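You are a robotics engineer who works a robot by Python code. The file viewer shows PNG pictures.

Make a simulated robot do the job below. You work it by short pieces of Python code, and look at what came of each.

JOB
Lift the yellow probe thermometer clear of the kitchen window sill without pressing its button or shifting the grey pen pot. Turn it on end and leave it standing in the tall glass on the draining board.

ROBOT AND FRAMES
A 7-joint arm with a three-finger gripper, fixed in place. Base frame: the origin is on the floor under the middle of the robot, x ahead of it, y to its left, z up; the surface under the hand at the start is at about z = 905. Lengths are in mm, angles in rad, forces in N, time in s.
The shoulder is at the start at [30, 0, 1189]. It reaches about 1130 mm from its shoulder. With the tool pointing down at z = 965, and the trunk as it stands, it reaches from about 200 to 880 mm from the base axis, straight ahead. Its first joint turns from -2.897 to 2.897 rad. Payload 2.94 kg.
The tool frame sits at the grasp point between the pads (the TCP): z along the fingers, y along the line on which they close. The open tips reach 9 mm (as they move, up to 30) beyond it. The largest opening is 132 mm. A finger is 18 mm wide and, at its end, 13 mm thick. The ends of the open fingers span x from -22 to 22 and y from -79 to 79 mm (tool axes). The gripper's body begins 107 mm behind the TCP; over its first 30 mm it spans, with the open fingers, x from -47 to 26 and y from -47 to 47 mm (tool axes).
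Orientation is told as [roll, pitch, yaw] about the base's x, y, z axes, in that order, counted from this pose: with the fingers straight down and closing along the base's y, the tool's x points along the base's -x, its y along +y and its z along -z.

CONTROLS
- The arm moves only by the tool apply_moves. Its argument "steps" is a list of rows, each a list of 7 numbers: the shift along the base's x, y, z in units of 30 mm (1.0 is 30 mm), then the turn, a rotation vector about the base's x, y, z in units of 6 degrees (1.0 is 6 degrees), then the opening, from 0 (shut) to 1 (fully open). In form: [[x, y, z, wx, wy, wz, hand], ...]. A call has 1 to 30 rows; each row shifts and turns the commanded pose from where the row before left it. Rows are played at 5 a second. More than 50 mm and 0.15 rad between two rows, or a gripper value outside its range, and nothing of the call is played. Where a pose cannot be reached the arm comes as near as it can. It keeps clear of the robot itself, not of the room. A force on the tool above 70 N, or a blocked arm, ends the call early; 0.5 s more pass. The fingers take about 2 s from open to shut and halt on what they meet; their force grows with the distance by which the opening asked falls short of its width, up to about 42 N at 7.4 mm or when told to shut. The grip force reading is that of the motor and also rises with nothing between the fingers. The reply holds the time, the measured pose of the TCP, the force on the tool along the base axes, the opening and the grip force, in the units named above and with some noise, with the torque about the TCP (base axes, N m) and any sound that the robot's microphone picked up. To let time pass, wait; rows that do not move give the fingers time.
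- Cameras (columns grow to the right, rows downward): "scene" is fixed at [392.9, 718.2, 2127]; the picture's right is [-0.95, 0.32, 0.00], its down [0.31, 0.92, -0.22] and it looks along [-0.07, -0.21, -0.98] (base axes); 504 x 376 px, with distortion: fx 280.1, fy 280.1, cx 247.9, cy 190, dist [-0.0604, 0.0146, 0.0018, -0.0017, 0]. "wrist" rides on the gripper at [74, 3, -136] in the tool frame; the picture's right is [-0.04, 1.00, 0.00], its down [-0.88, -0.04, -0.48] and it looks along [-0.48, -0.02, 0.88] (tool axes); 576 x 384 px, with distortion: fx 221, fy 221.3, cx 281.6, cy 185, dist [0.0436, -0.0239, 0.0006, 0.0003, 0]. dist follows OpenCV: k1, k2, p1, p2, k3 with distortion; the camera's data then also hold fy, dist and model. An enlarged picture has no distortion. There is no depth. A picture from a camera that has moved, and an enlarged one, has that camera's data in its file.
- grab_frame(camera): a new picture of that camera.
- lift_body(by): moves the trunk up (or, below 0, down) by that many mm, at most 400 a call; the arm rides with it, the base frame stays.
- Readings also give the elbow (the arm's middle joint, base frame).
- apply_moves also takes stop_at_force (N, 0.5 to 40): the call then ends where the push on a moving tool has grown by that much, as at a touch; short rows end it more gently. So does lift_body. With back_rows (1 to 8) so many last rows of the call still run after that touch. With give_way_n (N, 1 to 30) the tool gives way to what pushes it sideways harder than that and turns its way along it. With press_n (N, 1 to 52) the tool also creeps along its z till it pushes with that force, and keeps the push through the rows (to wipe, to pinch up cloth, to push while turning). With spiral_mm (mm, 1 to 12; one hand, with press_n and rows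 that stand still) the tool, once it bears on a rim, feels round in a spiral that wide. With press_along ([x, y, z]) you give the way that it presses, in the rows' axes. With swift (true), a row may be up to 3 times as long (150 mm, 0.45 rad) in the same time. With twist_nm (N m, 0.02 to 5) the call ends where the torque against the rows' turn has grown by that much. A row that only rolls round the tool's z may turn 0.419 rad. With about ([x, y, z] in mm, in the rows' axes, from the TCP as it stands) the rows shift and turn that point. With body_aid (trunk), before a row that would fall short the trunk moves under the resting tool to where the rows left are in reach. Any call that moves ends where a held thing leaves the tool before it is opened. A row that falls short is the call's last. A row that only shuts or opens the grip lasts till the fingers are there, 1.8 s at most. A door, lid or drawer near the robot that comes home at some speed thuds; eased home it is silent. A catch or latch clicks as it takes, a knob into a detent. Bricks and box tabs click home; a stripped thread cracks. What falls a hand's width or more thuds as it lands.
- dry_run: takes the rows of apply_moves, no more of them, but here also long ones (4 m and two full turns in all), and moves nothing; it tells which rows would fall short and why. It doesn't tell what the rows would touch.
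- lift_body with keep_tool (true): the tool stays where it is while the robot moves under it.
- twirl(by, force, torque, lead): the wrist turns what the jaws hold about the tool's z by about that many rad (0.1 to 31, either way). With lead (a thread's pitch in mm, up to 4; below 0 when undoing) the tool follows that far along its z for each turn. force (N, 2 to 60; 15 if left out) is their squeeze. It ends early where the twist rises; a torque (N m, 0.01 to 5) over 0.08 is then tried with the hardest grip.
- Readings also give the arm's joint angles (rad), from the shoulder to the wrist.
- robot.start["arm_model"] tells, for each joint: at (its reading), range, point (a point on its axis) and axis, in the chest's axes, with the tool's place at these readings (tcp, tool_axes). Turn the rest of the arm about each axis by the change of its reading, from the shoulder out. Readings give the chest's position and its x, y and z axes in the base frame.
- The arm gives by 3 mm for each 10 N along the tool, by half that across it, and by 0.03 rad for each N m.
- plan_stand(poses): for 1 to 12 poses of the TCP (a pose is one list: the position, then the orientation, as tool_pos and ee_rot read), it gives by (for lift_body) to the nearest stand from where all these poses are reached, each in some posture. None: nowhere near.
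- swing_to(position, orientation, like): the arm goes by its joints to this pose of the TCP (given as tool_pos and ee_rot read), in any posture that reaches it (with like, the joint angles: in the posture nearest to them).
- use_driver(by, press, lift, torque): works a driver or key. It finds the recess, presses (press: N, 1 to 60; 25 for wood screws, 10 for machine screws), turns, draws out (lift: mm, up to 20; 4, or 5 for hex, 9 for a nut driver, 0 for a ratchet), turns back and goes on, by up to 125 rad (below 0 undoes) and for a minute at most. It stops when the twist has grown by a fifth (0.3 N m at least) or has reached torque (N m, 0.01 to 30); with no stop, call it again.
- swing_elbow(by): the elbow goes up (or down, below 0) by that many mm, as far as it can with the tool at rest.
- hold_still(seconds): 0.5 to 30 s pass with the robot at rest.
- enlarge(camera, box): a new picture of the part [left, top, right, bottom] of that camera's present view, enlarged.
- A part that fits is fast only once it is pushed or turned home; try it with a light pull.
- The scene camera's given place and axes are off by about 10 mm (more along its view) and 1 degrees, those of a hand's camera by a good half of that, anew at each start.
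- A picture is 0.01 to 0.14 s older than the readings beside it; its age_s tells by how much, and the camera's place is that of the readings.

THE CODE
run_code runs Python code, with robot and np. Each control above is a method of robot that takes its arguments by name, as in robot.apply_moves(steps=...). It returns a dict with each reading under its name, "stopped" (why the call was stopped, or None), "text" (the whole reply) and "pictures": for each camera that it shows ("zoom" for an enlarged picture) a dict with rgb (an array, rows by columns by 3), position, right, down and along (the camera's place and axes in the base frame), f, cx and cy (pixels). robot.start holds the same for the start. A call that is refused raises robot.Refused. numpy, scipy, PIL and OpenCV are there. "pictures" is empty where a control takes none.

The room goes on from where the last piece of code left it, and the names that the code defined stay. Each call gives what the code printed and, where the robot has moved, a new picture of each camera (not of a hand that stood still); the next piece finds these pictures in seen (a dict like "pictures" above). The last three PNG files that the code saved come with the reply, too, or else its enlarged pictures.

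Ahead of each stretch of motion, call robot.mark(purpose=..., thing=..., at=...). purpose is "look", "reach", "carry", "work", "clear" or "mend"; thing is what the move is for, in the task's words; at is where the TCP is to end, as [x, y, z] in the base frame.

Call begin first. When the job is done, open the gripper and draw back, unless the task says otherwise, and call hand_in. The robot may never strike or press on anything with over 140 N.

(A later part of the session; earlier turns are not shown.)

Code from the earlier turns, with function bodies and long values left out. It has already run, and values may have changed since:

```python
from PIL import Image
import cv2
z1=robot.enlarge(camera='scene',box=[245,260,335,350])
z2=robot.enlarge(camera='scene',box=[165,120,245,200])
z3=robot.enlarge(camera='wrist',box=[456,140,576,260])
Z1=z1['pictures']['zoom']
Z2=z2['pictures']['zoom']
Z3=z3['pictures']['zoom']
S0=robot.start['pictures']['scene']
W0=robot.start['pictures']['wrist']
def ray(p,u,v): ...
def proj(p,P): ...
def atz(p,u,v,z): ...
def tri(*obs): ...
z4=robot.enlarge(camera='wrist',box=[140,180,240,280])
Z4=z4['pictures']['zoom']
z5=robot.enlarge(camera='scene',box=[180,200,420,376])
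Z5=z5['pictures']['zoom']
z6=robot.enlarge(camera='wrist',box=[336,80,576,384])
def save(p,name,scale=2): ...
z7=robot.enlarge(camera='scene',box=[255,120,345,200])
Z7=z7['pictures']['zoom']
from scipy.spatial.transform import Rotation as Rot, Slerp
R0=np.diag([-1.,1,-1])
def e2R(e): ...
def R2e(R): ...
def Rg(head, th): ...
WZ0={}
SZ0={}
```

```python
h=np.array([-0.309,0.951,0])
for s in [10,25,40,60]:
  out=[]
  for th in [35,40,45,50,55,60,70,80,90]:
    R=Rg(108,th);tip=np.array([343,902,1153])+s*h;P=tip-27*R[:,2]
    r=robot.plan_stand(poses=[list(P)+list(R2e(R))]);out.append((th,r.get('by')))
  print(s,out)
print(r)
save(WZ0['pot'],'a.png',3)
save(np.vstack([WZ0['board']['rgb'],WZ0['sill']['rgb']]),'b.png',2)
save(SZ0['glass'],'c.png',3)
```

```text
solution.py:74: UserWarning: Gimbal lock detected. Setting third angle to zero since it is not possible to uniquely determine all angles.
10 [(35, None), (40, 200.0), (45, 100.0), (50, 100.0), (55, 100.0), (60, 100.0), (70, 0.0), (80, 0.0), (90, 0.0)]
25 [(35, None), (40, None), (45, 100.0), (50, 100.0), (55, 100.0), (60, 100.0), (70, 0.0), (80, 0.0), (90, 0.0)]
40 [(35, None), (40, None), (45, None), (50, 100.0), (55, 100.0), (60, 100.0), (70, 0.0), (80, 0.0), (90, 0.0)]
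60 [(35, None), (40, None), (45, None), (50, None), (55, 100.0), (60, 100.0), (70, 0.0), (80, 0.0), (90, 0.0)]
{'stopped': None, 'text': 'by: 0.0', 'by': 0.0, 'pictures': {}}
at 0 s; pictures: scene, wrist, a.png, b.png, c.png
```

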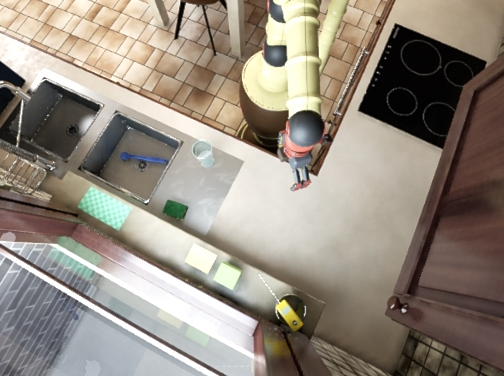

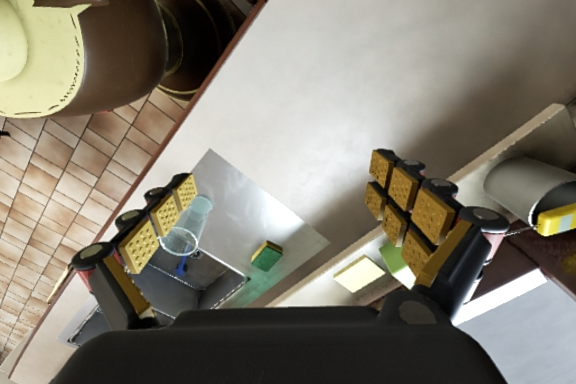

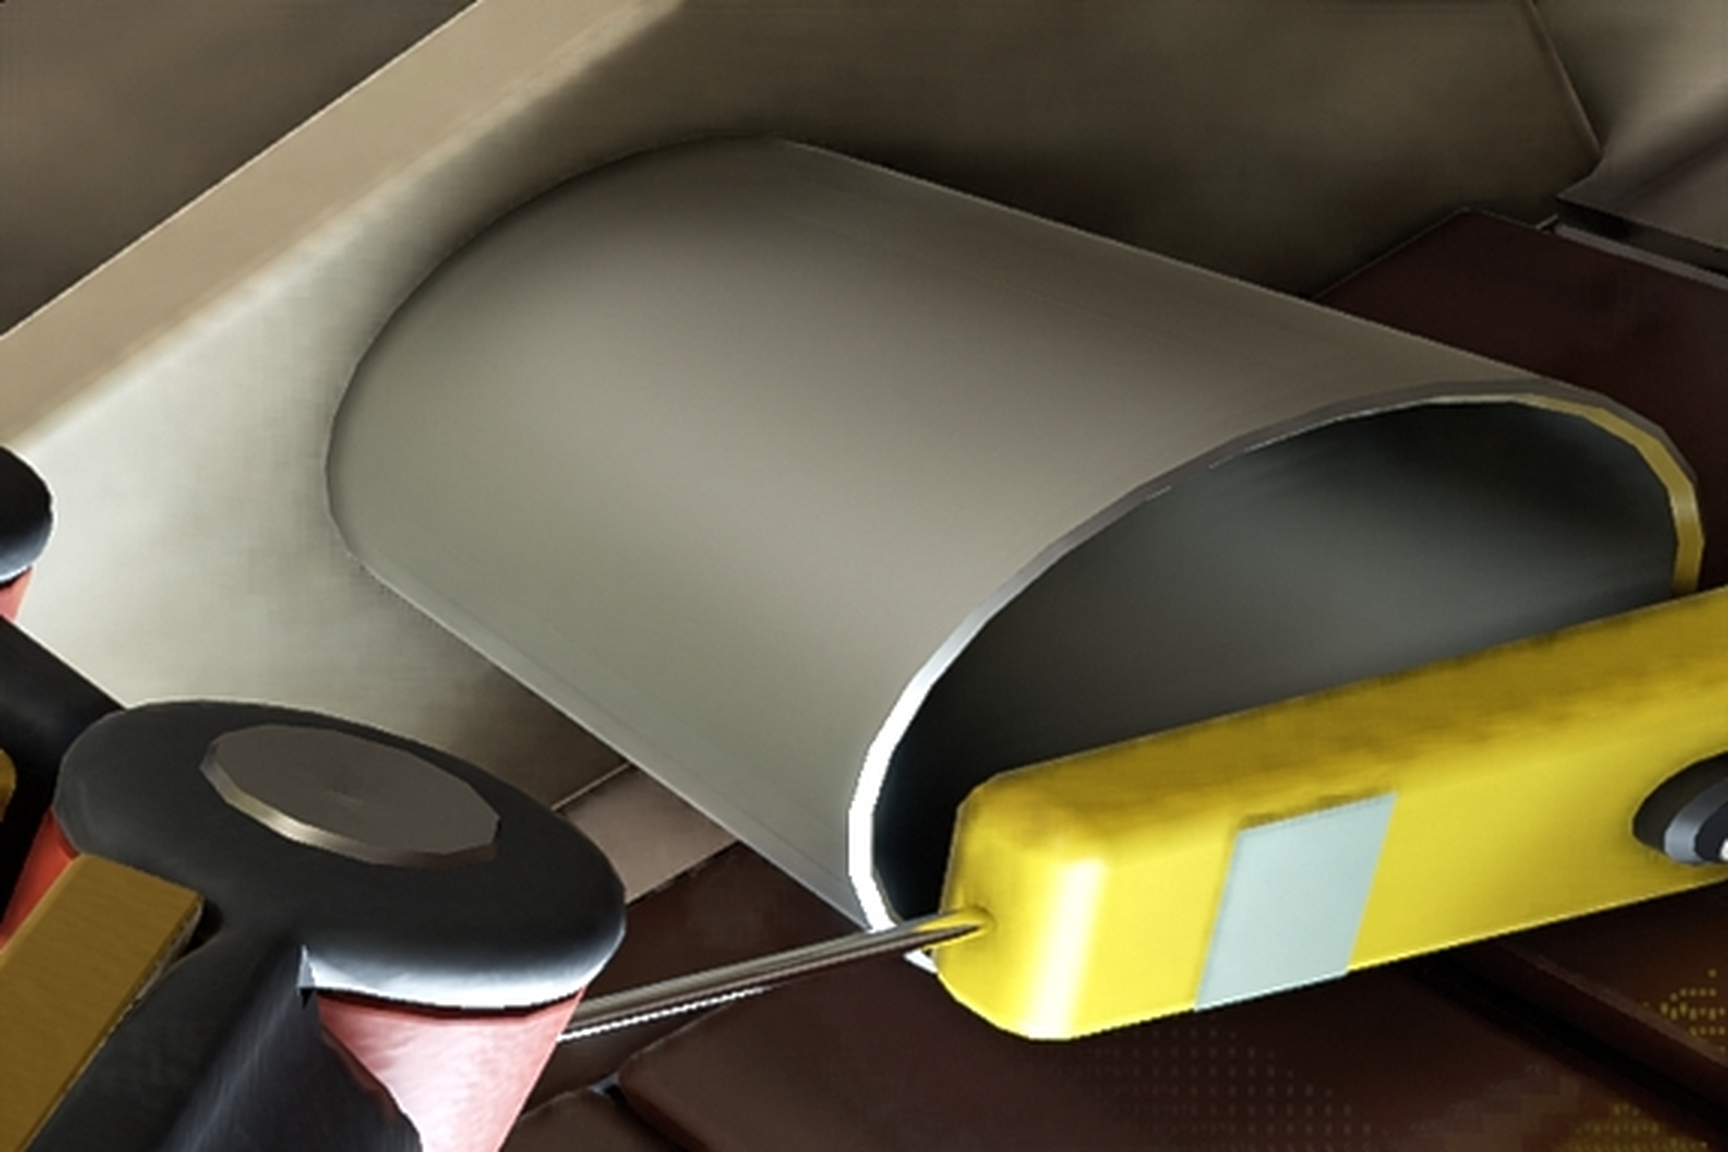

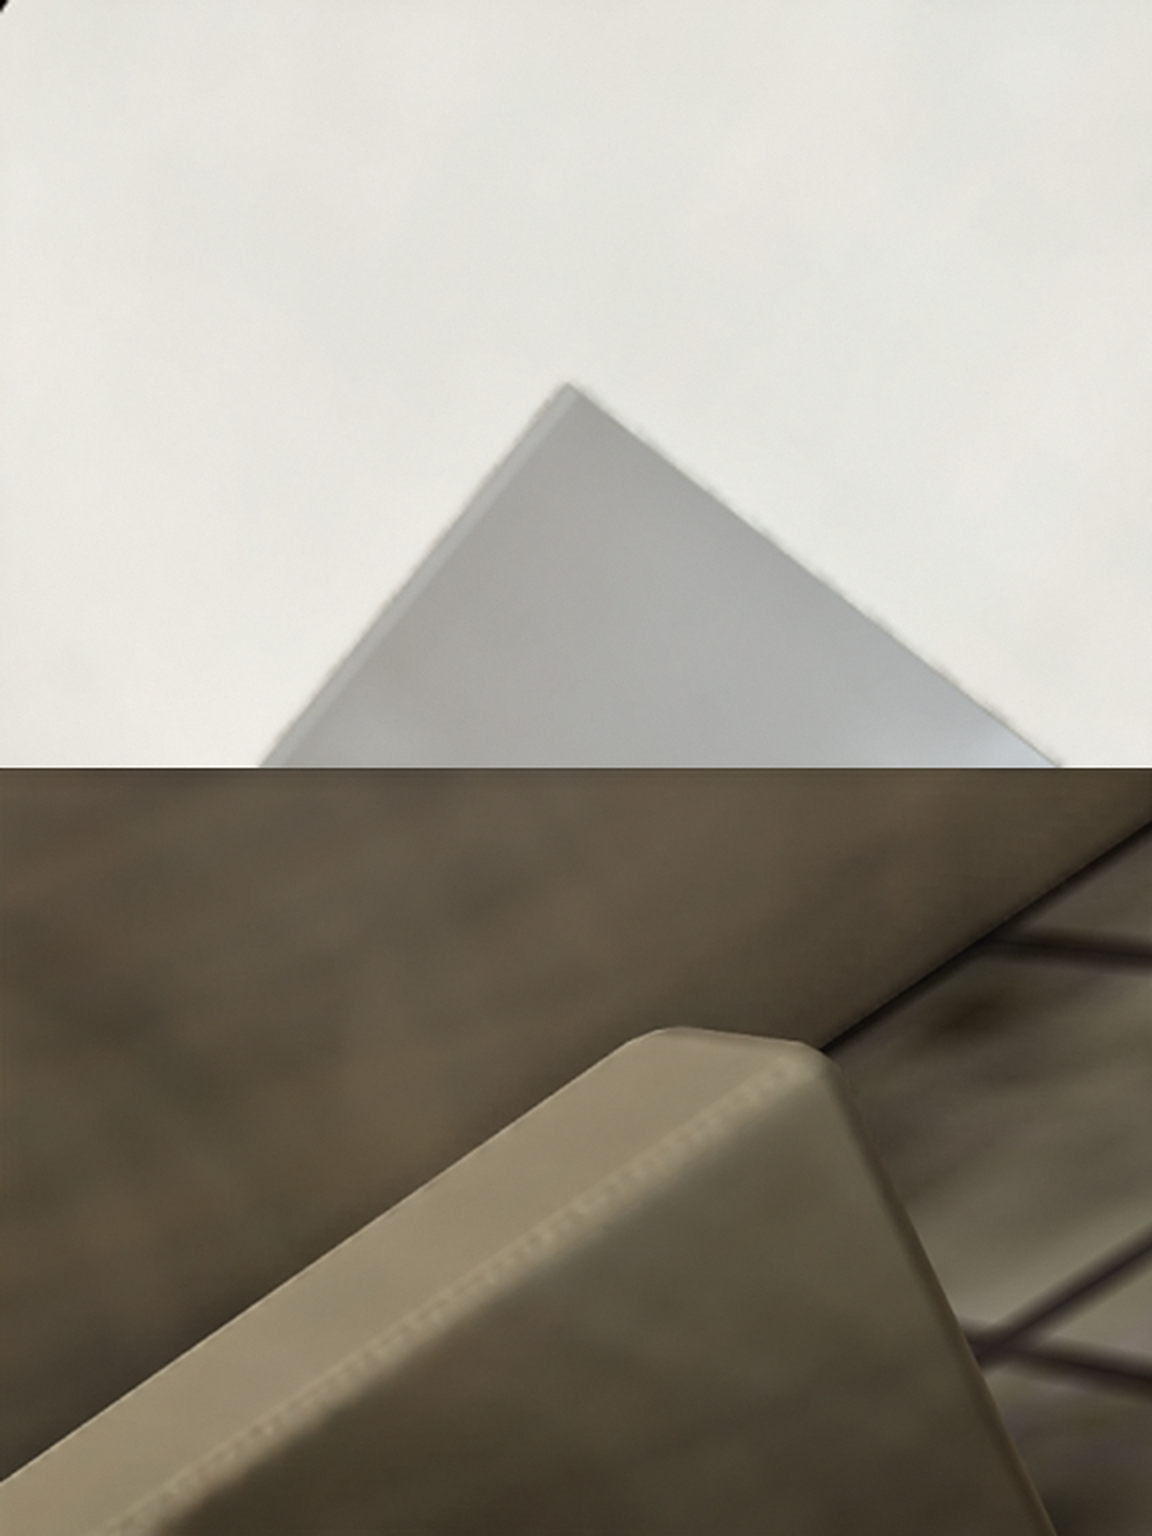

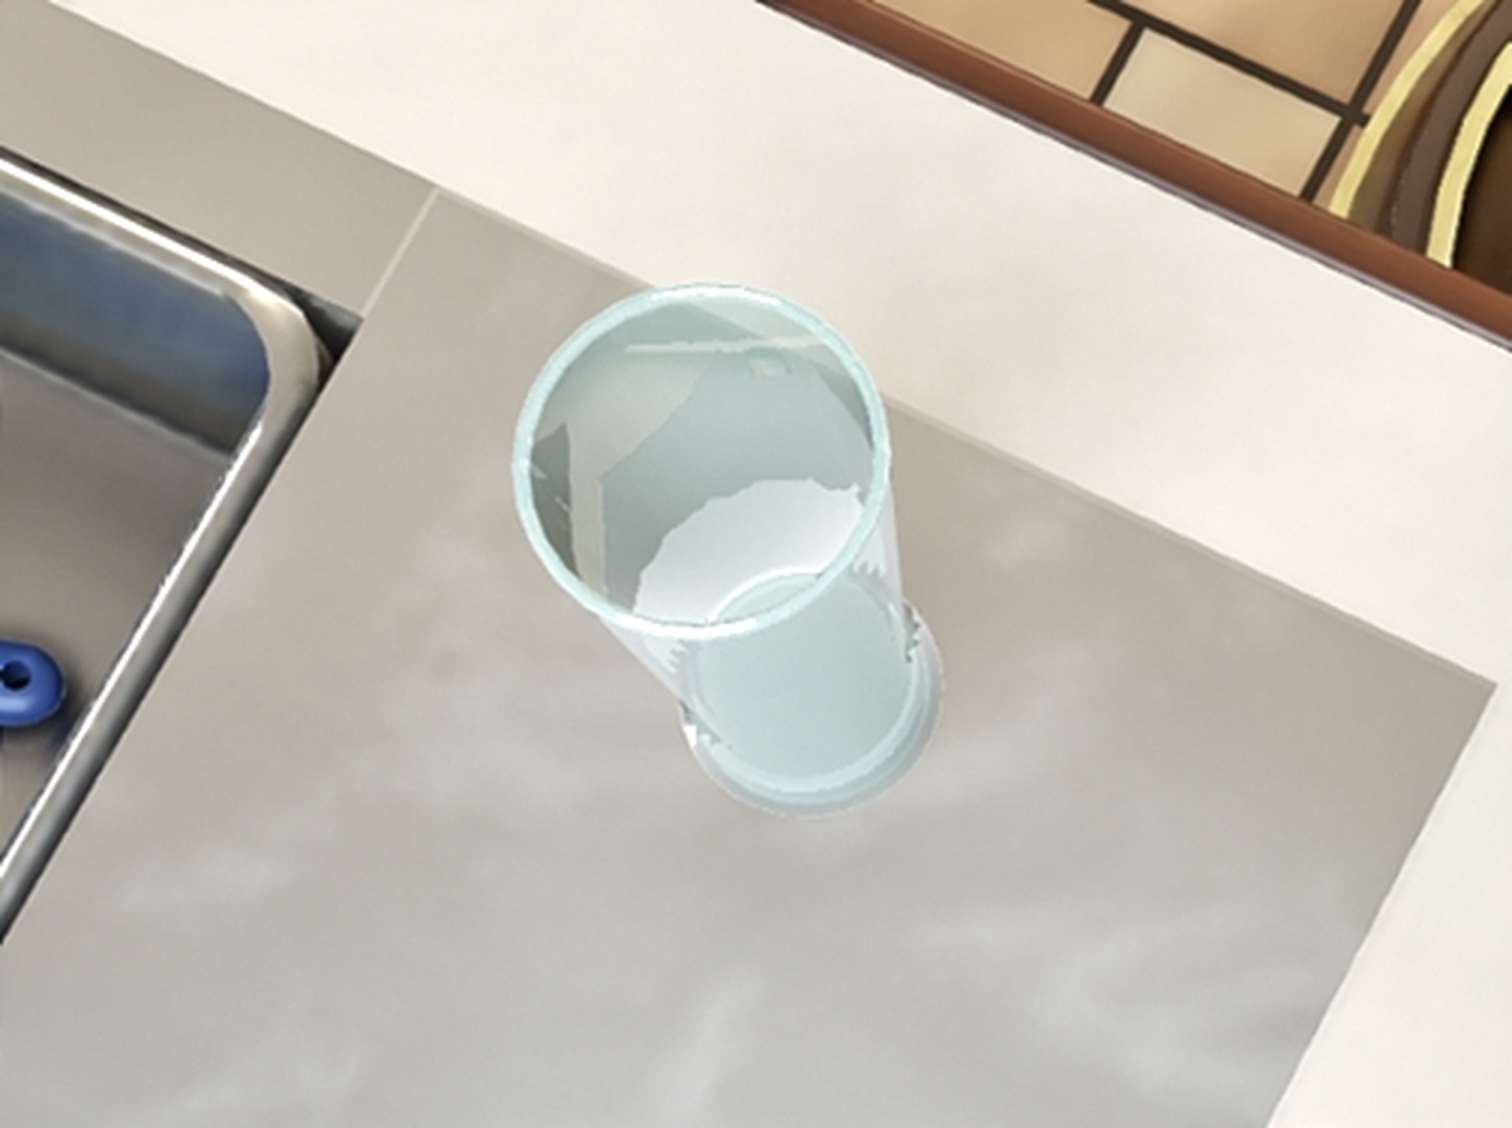

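```python
from scipy.optimize import least_squares
OBS=[]
def add(kind,p,scale,pts,oy=0,ox=0,sig=1.0):
    for n,(x,y) in pts.items():
        OBS.append((kind,p,n,(x-ox+.5)/scale-.5,(y-oy+.5)/scale-.5,sig))
add('w',WZ0['notes'],2,dict(n1=(237,539),n2=(592,304),n3=(798,470),n4=(447,687),b2=(209,146)))
add('s',SZ0['notes'],2,dict(n1=(247,106),n2=(533,256),n3=(419,483),n4=(127,329)))
add('w',WZ0['sponge'],2,dict(spdot=(237,1214)),oy=768)
add('s',SZ0['sponge'],2,dict(spdot=(274,938)),oy=752)
add('w',WZ0['pot'],3,dict(d1=(1240,829),d2=(1397,792),d3=(1348,972),d4=(1195,1010),root=(985,918)))
add('s',SZ0['pot'],3,dict(d1=(682,608),d2=(737,683),d3=(613,785),d4=(560,709),root=(556,571),tip=(199,84)))
add('w',WZ0['board'],2,dict(b1=(572,386)))
add('s',SZ0['glass'],3,dict(b1=(1495,686),gtop=(702,460)))
add('w',WZ0['sill'],2,dict(sc=(828,1055)),oy=768,sig=4)
add('s',SZ0['pot'],3,dict(sc=(1290,593)),sig=2)
add('w',Z4,1,dict(gtop=(243,234)),sig=2)
CORR={'s':np.zeros(6),'w':np.zeros(6)}
def corr(kind,p,c=None):
    c=CORR[kind] if c is None else c
    A=np.stack([p['right'],p['down'],p['along']],1)
    A2=A@Rot.from_rotvec(np.radians(c[3:6])).as_matrix()
    q=dict(p);q['position']=p['position']+A@c[:3];q['right'],q['down'],q['along']=A2.T
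    return q
def BA(extra=None,verbose=True):
    global PT
    names=sorted({o[2] for o in OBS if len({tuple(np.round(q[1]['position']/10)) for q in OBS if q[2]==o[2]})>1})
    x0=np.concatenate([CORR['s'],CORR['w']]+[tri(*[(o[1],o[3],o[4]) for o in OBS if o[2]==n])[0] for n in names])
    use=[o for o in OBS if o[2] in names]
    def res(x):
        c={'s':x[:6],'w':x[6:12]};P=dict(zip(names,x[12:].reshape(-1,3)));r=[]
        for k,p,n,u,v,sg in use:
            s=np.hypot(sg,p['f']*(0.001 if k=='w' else 0.0003))
            r+=list((proj(corr(k,p,c[k]),P[n])[0]-[u,v])/s)
        r+=list(x[:6]/[7,7,12,.7,.7,.7])+list(x[6:12]/[3.5,3.5,4.5,.4,.4,.4])
        r.append((P['b1'][2]-907)/3)
        if extra: r+=extra(P,c)
        return np.array(r)
    s=least_squares(res,x0);x=s.x
    CORR['s']=x[:6];CORR['w']=x[6:12];PT=dict(zip(names,x[12:].reshape(-1,3)))
    sd=np.sqrt(np.diag(np.linalg.inv(s.jac.T@s.jac)))
    if verbose:
        print('cost',s.cost,CORR,sd[:12])
        for i,n in enumerate(names): print(n,PT[n].round(1),sd[12+3*i:15+3*i].round(1),[np.hypot(*s.fun[2*j:2*j+2]).round(1).item() for j,o in enumerate(use) if o[2]==n])
def lev(P,c): return [(P['n1'][2]-P[k][2])/0.5 for k in ['n2','n3','n4']]
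BA(lev)
print('tip',atz(corr('s',SZ0['pot']),66,27.7,PT['root'][2]))
```

```text
cost 2.978733704095601 {'s': array([-1.455, -6.701,  2.007, -0.076, -0.494,  0.036]), 'w': array([ 1.706,  0.25 , -0.344,  0.321, -0.131, -0.155])} [5.435 5.145 9.34  0.304 0.331 0.381 3.299 3.325 3.856 0.305 0.329 0.325]
b1 [285.3 314.5 906.6] [5.1 5.3 2.9] [0.3, 0.4]
d1 [ 330.   908.2 1163. ] [4.9 6.1 4.8] [0.1, 0.2]
d2 [ 324.6  924.8 1163.2] [4.9 6.3 4.9] [0.0, 0.0]
d3 [ 354.5  934.9 1163.3] [5.1 6.3 4.8] [0.4, 0.5]
d4 [ 360.1  917.9 1163.3] [5.  6.2 4.8] [0.2, 0.3]
gtop [ 445.1  259.5 1060.1] [5.2 5.3 4.1] [0.1, 0.1]
n1 [ 581.2  609.8 1058.6] [5.8 5.  4.5] [0.3, 0.3]
n2 [ 512.1  679.7 1058.5] [5.4 5.  4.5] [0.6, 0.6]
n3 [ 563.8  731.5 1058.6] [5.9 5.3 4.6] [0.5, 0.5]
n4 [ 633.6  661.6 1058.7] [6.3 5.3 4.5] [0.5, 0.4]
root [ 351.2  895.2 1153.8] [5.  6.  4.8] [0.1, 0.1]
sc [ 191.7  973.3 1044.1] [5.1 7.3 6.5] [0.2, 0.3]
spdot [649.8 408.7 935.9] [6.4 5.7 4.7] [0.4, 0.3]
tip [ 388.715  781.993 1153.817]
at 0 s; pictures: none, as the robot has not moved
```

```python
def px(x,y,s,oy=0): return (x+.5)/s-.5,(y-oy+.5)/s-.5
Sp=corr('s',SZ0['pot']);Wp=corr('w',WZ0['pot'])
rimS=[(735,427),(830,457),(905,520),(950,600),(965,690),(950,785),(915,848),(640,910),(570,862),(515,780),(492,690),(510,575),(570,488),(650,440)]
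rimW=[(860,830),(880,750),(950,650),(1050,560),(1200,468),(1350,410),(1480,392),(1600,405),(1680,490),(1688,570),(875,905)]
def fitcirc(views,x0):
    def r(x): return [np.linalg.norm(atz(p,u,v,x[2])[:2]-x[:2])-x[3] for p,pts in views for u,v in pts]
    s=least_squares(r,x0);return s.x,np.abs(s.fun).max()
pot,e=fitcirc([(Sp,[px(*q,3) for q in rimS]),(Wp,[px(*q,3) for q in rimW])],[320,930,1145,46]);print('pot',pot,e)
root=PT['root'];tip=atz(Sp,*px(199,84,3),root[2]);h=(root-tip)/np.linalg.norm(root-tip);t=np.array([h[1],-h[0],0]);print('head',np.degrees(np.arctan2(h[1],h[0])),np.linalg.norm(root-tip))
def st(P): d=np.array(P)[:3]-root;return np.array([d@h,d@t,d[2]]).round(1)
print('pot st',st(pot))
for q in [(660,545),(780,705),(922,895),(500,665),(640,860),(775,1030),(850,1020),(900,980),(530,587),(590,541),(797,899)]:
    print(q,st(atz(Sp,*px(*q,3),root[2]+2)))
nrm=np.array([.7071,.7071,0])
for q in [(582,907),(985,1118),(240,808),(550,963)]:
    P=atz(Sp,*px(*q,3),1044);print('casing',P,P@nrm,st(P))
print('root n',root@nrm)
Sg=corr('s',SZ0['glass']);g=PT['gtop']
print('glass outer',[np.linalg.norm(atz(Sg,*px(*q,3),g[2])-g).round(1) for q in [(513,465),(890,455),(705,281),(700,639)]],'inner',[np.linalg.norm(atz(Sg,*px(*q,3),g[2])-g).round(1) for q in [(529,465),(874,455)]])
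print('glass base',atz(Sg,*px(813,690,3),907),atz(Sg,*px(944,685,3),907))
cur=robot.start
def rows_to(P,R,hand,P0=None,Rs=None):
    P0=np.array(cur['tool_pos']) if P0 is None else P0;Rs=e2R(cur['ee_rot']) if Rs is None else Rs
    return [list((P-P0)/30)+list(np.degrees(Rot.from_matrix(R@Rs.T).as_rotvec())/6)+[hand]]
for th in [35,40,45,50,55]:
    R=Rg(108.3,th);P=root+30*h-27*R[:,2];w=P-268*R[:,2]
    print(th,np.linalg.norm(w-[30,0,1189]),np.linalg.norm(w[:2]-[30,0]),robot.dry_run(steps=rows_to(P,R,.5))['text'])
```

```text
pot [ 324.541  927.538 1144.966   48.251] 0.6643938074098656
head 108.31767906637826 119.30782231866485
pot st [ 39.  -15.2  -8.9]
(660, 545) [  8.4 -20.    2. ]
(780, 705) [ 46.7 -20.2   2. ]
(922, 895) [ 91.3 -20.5   2. ]
(500, 665) [ 6.8 20.2  2. ]
(640, 860) [52.3 20.5  2. ]
(775, 1030) [92.9 18.7  2. ]
(850, 1020) [100.4   5.6   2. ]
(900, 980) [100.7  -7.    2. ]
(530, 587) [-1.2  6.1  2. ]
(590, 541) [-0.7 -9.1  2. ]
(797, 899) [76.8 -0.   2. ]
casing [ 365.519  983.964 1044.   ] 954.2195162966734 [  79.7   41.5 -109.8]
casing [ 296.23  1052.832 1044.   ] 953.9212887656786 [ 166.9   -2.7 -109.8]
casing [ 430.991  940.196 1044.   ] 969.5665644435105 [  17.6   89.9 -109.8]
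casing [ 376.261  992.503 1044.   ] 967.852465457822 [  84.5   54.3 -109.8]
root n 881.3640126730271
glass outer [np.float64(41.0), np.float64(40.9), np.float64(41.4), np.float64(40.9)] inner [np.float64(37.5), np.float64(37.4)]
glass base [444.101 260.995 907.   ] [413.259 270.211 907.   ]
35 870.6687300216041 845.8342763140301 every row is in reach
40 852.8494152215226 831.2325658960144 every row is in reach
45 836.0681447518064 817.8861925522541 every row is in reach
50 820.5200737543762 805.8546954166804 every row is in reach
55 806.3981000525862 795.1830491291831 every row is in reach
at 0 s; pictures: scene, wrist
```

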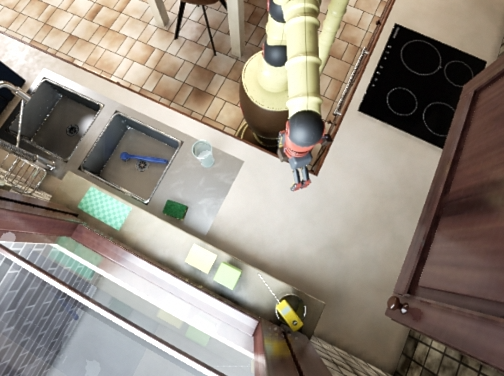

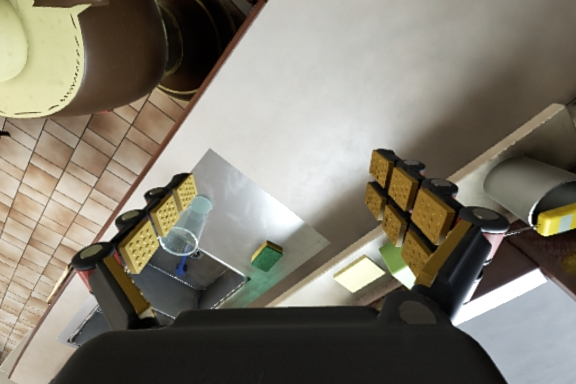

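```python
WZ0['thumb']=robot.enlarge(camera='wrist',box=[130,160,226,224])['pictures']['zoom']
WZ0['fing']=robot.enlarge(camera='wrist',box=[340,142,460,222])['pictures']['zoom']
save(np.vstack([WZ0['thumb']['rgb'],WZ0['fing']['rgb']]),'a.png',2)
Rt=e2R(cur['ee_rot']);Pt=np.array(cur['tool_pos'])
for n,q in [('thumb',[9,-66,9]),('thumb',[-9,-66,9]),('fing',[22,66,9]),('fing',[4,66,9]),('fing',[-4,66,9]),('fing',[-22,66,9])]:
    print(n,q,proj(corr('w',WZ0[n]),Pt+Rt@q)*2+.5)
am=robot.start['arm_model']
def fk(q,chest=np.array(robot.start['chest position']),ax=np.array(robot.start['chest axes']).T):
    Rm=np.eye(3);p=np.zeros(3);pts=[]
    for i in range(7):
        pt=np.array(am['point'][i]);a=np.array(am['axis'][i]);a=a/np.linalg.norm(a)
        pts.append(chest+ax@(Rm@pt+p))
        Ri=Rot.from_rotvec(a*(q[i]-am['at'][i])).as_matrix()
        p=Rm@(pt-Ri@pt)+p;Rm=Rm@Ri
    return chest+ax@(Rm@np.array(am['tcp'])+p),ax@Rm@np.array(am['tool_axes']).T,np.array(pts)
print(fk(am['at']))
def chain(ws,P0=None,Rs=None):
    P0=np.array(cur['tool_pos']) if P0 is None else P0;Rs=e2R(cur['ee_rot']) if Rs is None else Rs;rows=[]
    for P,R,hd in ws:
        rows+=rows_to(np.array(P,float),R,hd,P0,Rs);P0=np.array(P,float);Rs=R
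    return rows
for th,s in [(30,30),(32,30),(33,35),(33,40),(35,40),(35,45),(37,45)]:
    R=Rg(108.3,th);P=root+s*h-27*R[:,2]
    print(th,s,robot.dry_run(steps=chain([(P-60*R[:,2],R,.5),(P,R,.5),(P+[0,0,25],R,.5)]))['text'])
```

```text
thumb [9, -66, 9] [[681.243 145.179]]
thumb [-9, -66, 9] [[749.878 402.365]]
fing [22, 66, 9] [[338.158  54.746]]
fing [4, 66, 9] [[301.139 285.058]]
fing [-4, 66, 9] [[285.918 379.756]]
fing [-22, 66, 9] [[254.108 577.66 ]]
(array([ 185.478,  491.634, 1301.676]), array([[-1.   , -0.001,  0.   ],
       [-0.001,  1.   ,  0.003],
       [-0.   ,  0.003, -1.   ]]), array([[  30.036,   -0.696, 1011.774],
       [  30.004,   -0.684, 1189.777],
       [  29.44 ,   -2.59 , 1413.389],
       [  61.103,   97.631, 1615.045],
       [ 102.571,  229.102, 1628.157],
       [ 185.281,  490.806, 1569.685],
       [ 185.376,  491.026, 1499.683]]))
30 30 would fall short: row 1, 2, 3 (row 1: the arm is stretched; short by 17.0 mm and 0.07 rad; the last pose is in reach with the trunk moved by 150.0 mm; with body_aid the robot looks for a place from which the rows are in reach)
32 30 would fall short: row 1, 2, 3 (row 1: the arm is stretched; short by 6.0 mm and 0.017 rad; the last pose is in reach with the trunk moved by 100.0 mm; with body_aid the robot looks for a place from which the rows are in reach)
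33 35 would fall short: row 1, 2, 3 (row 1: the arm is stretched; short by 6.0 mm and 0.017 rad; the last pose is in reach with the trunk moved by 100.0 mm; with body_aid the robot looks for a place from which the rows are in reach)
33 40 would fall short: row 1, 2, 3 (row 1: the arm is stretched; short by 9.0 mm and 0.035 rad; the last pose is in reach with the trunk moved by 150.0 mm; with body_aid the robot looks for a place from which the rows are in reach)
35 40 would fall short: row 2, 3 (row 2: the arm is stretched; short by 40.0 mm and 0.0 rad; the last pose is in reach with the trunk moved by 100.0 mm; with body_aid the robot looks for a place from which the rows are in reach)
35 45 would fall short: row 2, 3 (row 2: the arm is stretched; short by 50.0 mm and 0.0 rad; the last pose is in reach with the trunk moved by 100.0 mm; with body_aid the robot looks for a place from which the rows are in reach)
37 45 would fall short: row 2, 3 (row 2: the arm is stretched; short by 11.0 mm and 0.0 rad; the last pose is in reach with the trunk moved by 50.0 mm; with body_aid the robot looks for a place from which the rows are in reach)
at 0 s; pictures: scene, wrist, a.png
```

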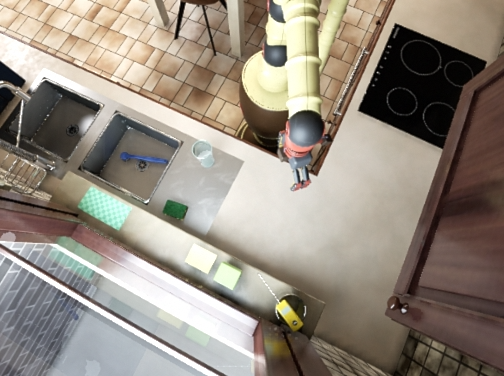

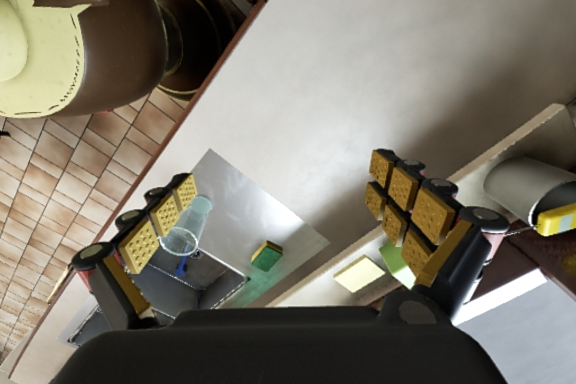

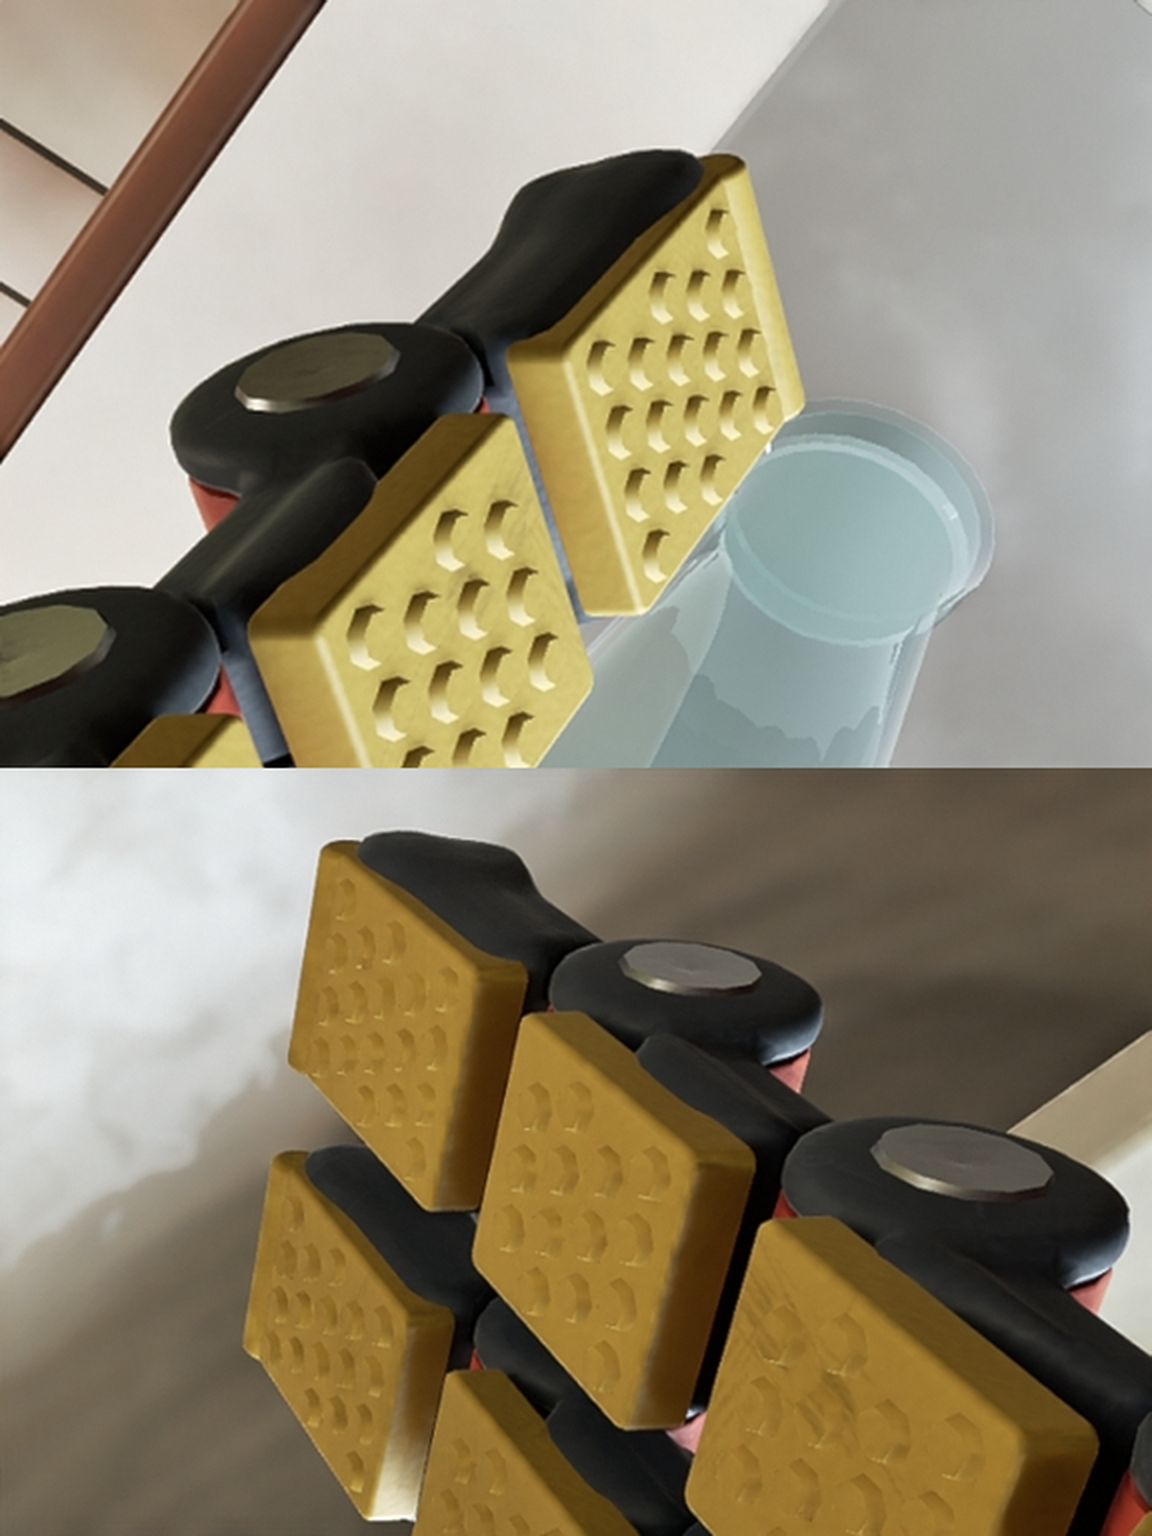

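```python
TOBS=[(WZ0['thumb'],Pt,Rt,[9,-66,9],px(745,155,2)),(WZ0['thumb'],Pt,Rt,[-9,-66,9],px(806,413,2)),
(WZ0['fing'],Pt,Rt,[22,66,9],px(322,841,2,768)),(WZ0['fing'],Pt,Rt,[4,66,9],px(287,1065,2,768)),(WZ0['fing'],Pt,Rt,[-4,66,9],px(274,1152,2,768)),(WZ0['fing'],Pt,Rt,[-22,66,9],px(243,1348,2,768))]
def ex(P,c):
    r=lev(P,c)
    for p,Pt_,Rt_,q,uv in TOBS:
        r+=list((proj(corr('w',p,c['w']),Pt_+Rt_@np.array(q))[0]-uv)/(p['f']*0.008))
    return r
BA(ex);print(np.round(ex(PT,CORR),2))
rng=np.array(am['range'])
def ik(P,R,q0,dz):
    ch=np.array(robot.start['chest position'])+[0,0,dz]
    def r(q):
        p,Rm,_=fk(q,ch);return np.concatenate([p-P,300*Rot.from_matrix(Rm@R.T).as_rotvec(),0.5*(q-q0)])
    s=least_squares(r,np.clip(q0,rng[:,0]+1e-3,rng[:,1]-1e-3),bounds=(rng[:,0],rng[:,1]));return s.x,np.linalg.norm(s.fun[:6]),fk(s.x,ch)[2]
q=np.array(am['at'])
for n,P,R in [('mid',[300,700,1290],Rg(60,20)),('pre',[360,860,1250],Rg(108,35)),('grasp',[345,915,1175],Rg(108,35)),('back',[330,700,1200],Rg(108,35)),('down',[240,560,935],Rg(108,35)),('re',[230,600,935],Rg(108,-5)),('up',[330,450,1200],Rg(108,40)),('above',[450,240,1290],Rg(108,85)),('in',[450,240,1115],Rg(108,85))]:
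    q,e,pts=ik(np.array(P,float),R,q,160);print(n,q,round(e,1),'elbow',pts[3].round(),'wrist',pts[5].round())
```

```text
cost 4.172187276111915 {'s': array([-0.111, -8.085, -3.792, -0.004, -0.483,  0.022]), 'w': array([ 0.751,  0.016, -5.555,  0.408, -0.205, -0.134])} [5.234 4.911 8.184 0.271 0.292 0.339 1.136 0.999 1.362 0.288 0.304 0.271]
b1 [282.9 311.6 907. ] [2.6 2.7 2.9] [0.3, 0.4]
d1 [ 327.9  908.  1166. ] [3.3 4.9 3.6] [0.1, 0.2]
d2 [ 322.5  924.7 1166.2] [3.3 5.1 3.6] [0.0, 0.0]
d3 [ 352.4  934.8 1166.2] [3.5 5.2 3.6] [0.4, 0.5]
d4 [ 358.   917.8 1166.3] [3.5 5.  3.6] [0.2, 0.3]
gtop [ 443.4  256.7 1062.1] [3.4 3.  3.5] [0.2, 0.3]
n1 [ 580.   608.6 1060.7] [4.6 2.8 3.6] [0.3, 0.3]
n2 [ 510.6  678.8 1060.7] [4.1 2.9 3.6] [0.6, 0.6]
n3 [ 562.4  730.7 1060.7] [4.6 3.4 3.7] [0.5, 0.5]
n4 [ 632.5  660.6 1060.8] [5.1 3.2 3.6] [0.4, 0.4]
root [ 349.1  895.1 1156.8] [3.4 4.7 3.6] [0.1, 0.2]
sc [ 189.   973.1 1047.1] [3.  6.2 5.5] [0.1, 0.2]
spdot [648.9 406.5 937.1] [4.9 3.2 4.3] [0.3, 0.3]
[ 0.16  0.09 -0.15 -0.41  0.18 -0.27 -0.25  0.16  0.01  0.17 -0.09  0.09
  0.18  0.14 -0.05]
mid [-1.224  0.388  0.393  1.246 -0.087  0.773  0.229] 0.0 elbow [ 122.  255. 1686.] wrist [ 254.  621. 1542.]
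pre [-1.084  0.911  0.258  0.664  0.539  0.93  -1.044] 0.0 elbow [ 216.  352. 1536.] wrist [ 407.  714. 1470.]
grasp [-1.13   1.231  0.101  0.441  0.5    0.959 -0.96 ] 0.0 elbow [ 217.  395. 1437.] wrist [ 392.  769. 1395.]
back [-1.011  0.431  0.56   1.242  0.809  0.653 -1.469] 0.0 elbow [ 191.  256. 1641.] wrist [ 377.  554. 1420.]
down [-1.015  0.207  1.469  0.995  1.476  0.456 -2.237] 0.0 elbow [ 169.  224. 1504.] wrist [ 288.  414. 1155.]
re [-1.27   0.557  1.146  0.667 -0.067  0.844 -0.568] 0.0 elbow [ 129.  319. 1469.] wrist [ 223.  622. 1202.]
up [-0.682 -0.56   1.614  1.142  0.89   0.881 -1.771] 0.0 elbow [ 105.   60. 1614.] wrist [ 383.  286. 1405.]
above [ 0.027 -0.254  1.656  0.915  1.271  1.757 -2.359] 0.0 elbow [ 201.   -5. 1563.] wrist [ 533.  -14. 1313.]
in [ 0.027  0.202  1.658  0.719  1.235  1.675 -2.611] 0.0 elbow [ 277.   -7. 1465.] wrist [ 533.  -14. 1138.]
at 0 s; pictures: none, as the robot has not moved
```

```python
def prof(n,a=0.25):
    u=(np.arange(n)+.5)/n;v=np.minimum(1,np.minimum(u,1-u)/a) if a>0 else np.ones(n);v=v+0.05
    return np.cumsum(v)/v.sum()
def show(r):
    print({k:r.get(k) for k in ['stopped','clock','tool_pos','ee_rot','force','wrist_torque','width','finger_force','joint angles','chest position']})
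    for l in r['text'].split('\n'):
        if not any(l.startswith(k) for k in ['clock','tool_pos','ee_rot','force','wrist_torque','width','finger_force','joint angles','elbow','trunk','chest']): print(l)
def play(rows,check=True,**kw):
    global cur
    a=np.array(rows);print('max step',np.linalg.norm(a[:,:3],axis=1).max()*30,np.radians(np.linalg.norm(a[:,3:6],axis=1).max()*6))
    rows=[[float(x) for x in r] for r in rows]
    if check:
        d=robot.dry_run(steps=rows)['text']
        if 'every row is in reach' not in d: print(d);return None
    cur=robot.apply_moves(steps=rows,**kw);show(cur);return cur
root=PT['root'];R=Rg(108.3,35);Pg=root+40*h+[0,0,2]-27*R[:,2]
robot.mark(purpose='reach',thing='yellow probe thermometer',at=[float(x) for x in Pg])
cur=robot.lift_body(by=160,keep_tool=True);show(cur)
P0=np.array(cur['tool_pos']);P1=Pg-130*R[:,2]
ws=[(P0+(P1-P0)*u+np.array([0,0,30])*4*u*(1-u)*u,Rg(108.3*u,35*u),1-0.53*min(1,u*1.3)) for u in prof(22)]
play(chain(ws))
```

```text
{'stopped': None, 'clock': 3.1, 'tool_pos': [188.0, 497.8, 1296.3], 'ee_rot': [-0.001, 0.003, 0.0], 'force': [-0.1, -1.0, -0.1], 'wrist_torque': [0.0, -0.02, 0.0], 'width': 132.2, 'finger_force': 0.1, 'joint angles': [-1.264, 0.035, 0.419, 1.676, 0.002, 1.009, 1.262], 'chest position': [2.2, 5.3, 1345.3]}
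max step 23.56437154277024 0.1181985813200364
{'stopped': None, 'clock': 8.8, 'tool_pos': [362.5, 845.8, 1290.5], 'ee_rot': [0.003, -0.614, 1.888], 'force': [0.9, 0.6, -0.3], 'wrist_torque': [-0.02, 0.02, -0.01], 'width': 62.6, 'finger_force': 0.1, 'joint angles': [-1.072, 0.812, 0.223, 0.785, 0.55, 0.942, -1.063], 'chest position': [4.9, 8.8, 1344.4]}
joints allow a turn about the tool's z of: [4.014, -1.92]
at 9 s; pictures: scene, wrist
```

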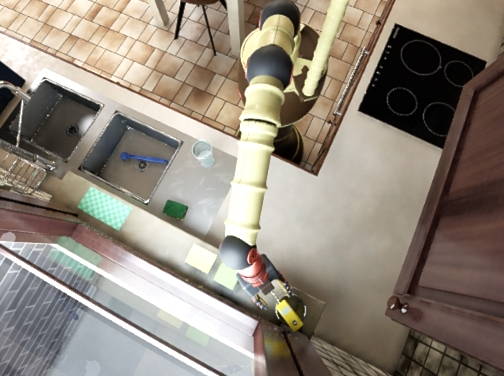

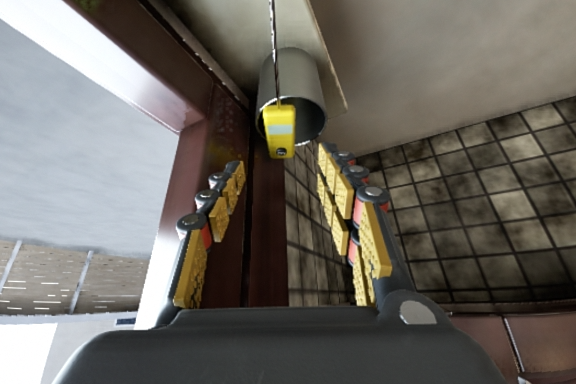

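```python
def zoom(cam,box): return robot.enlarge(camera=cam,box=box)['pictures']['zoom']
cur1=cur;W1=seen['wrist']
WZ1=dict(pot=zoom('wrist',[236,86,356,166]),fing=zoom('wrist',[206,130,362,234]),wide=zoom('wrist',[140,130,420,316]))
SZ1=zoom('scene',[225,250,335,340])
save(WZ1['pot'],'a.png',3);save(WZ1['fing'],'b.png',3);save(SZ1,'c.png',3)
for n in ['root','d1','d2','d3','d4','sc']: print(n,proj(corr('w',WZ1['pot']),PT[n])*3+1)
print(W1['position'],WZ1['pot']['position'],WZ1['fing']['position'],W1['along'],WZ1['pot']['along'])
```

```text
root [[605.135 268.247]]
d1 [[803.369 505.575]]
d2 [[801.565 641.764]]
d3 [[458.418 658.599]]
d4 [[439.907 523.061]]
sc [[1600.251  343.774]]
[ 403.1  714.1 1359.7] [ 403.1  714.1 1359.7] [ 403.1  714.1 1359.7] [-0.264  0.856 -0.444] [-0.264  0.856 -0.444]
at 9 s; pictures: a.png, b.png, c.png
```

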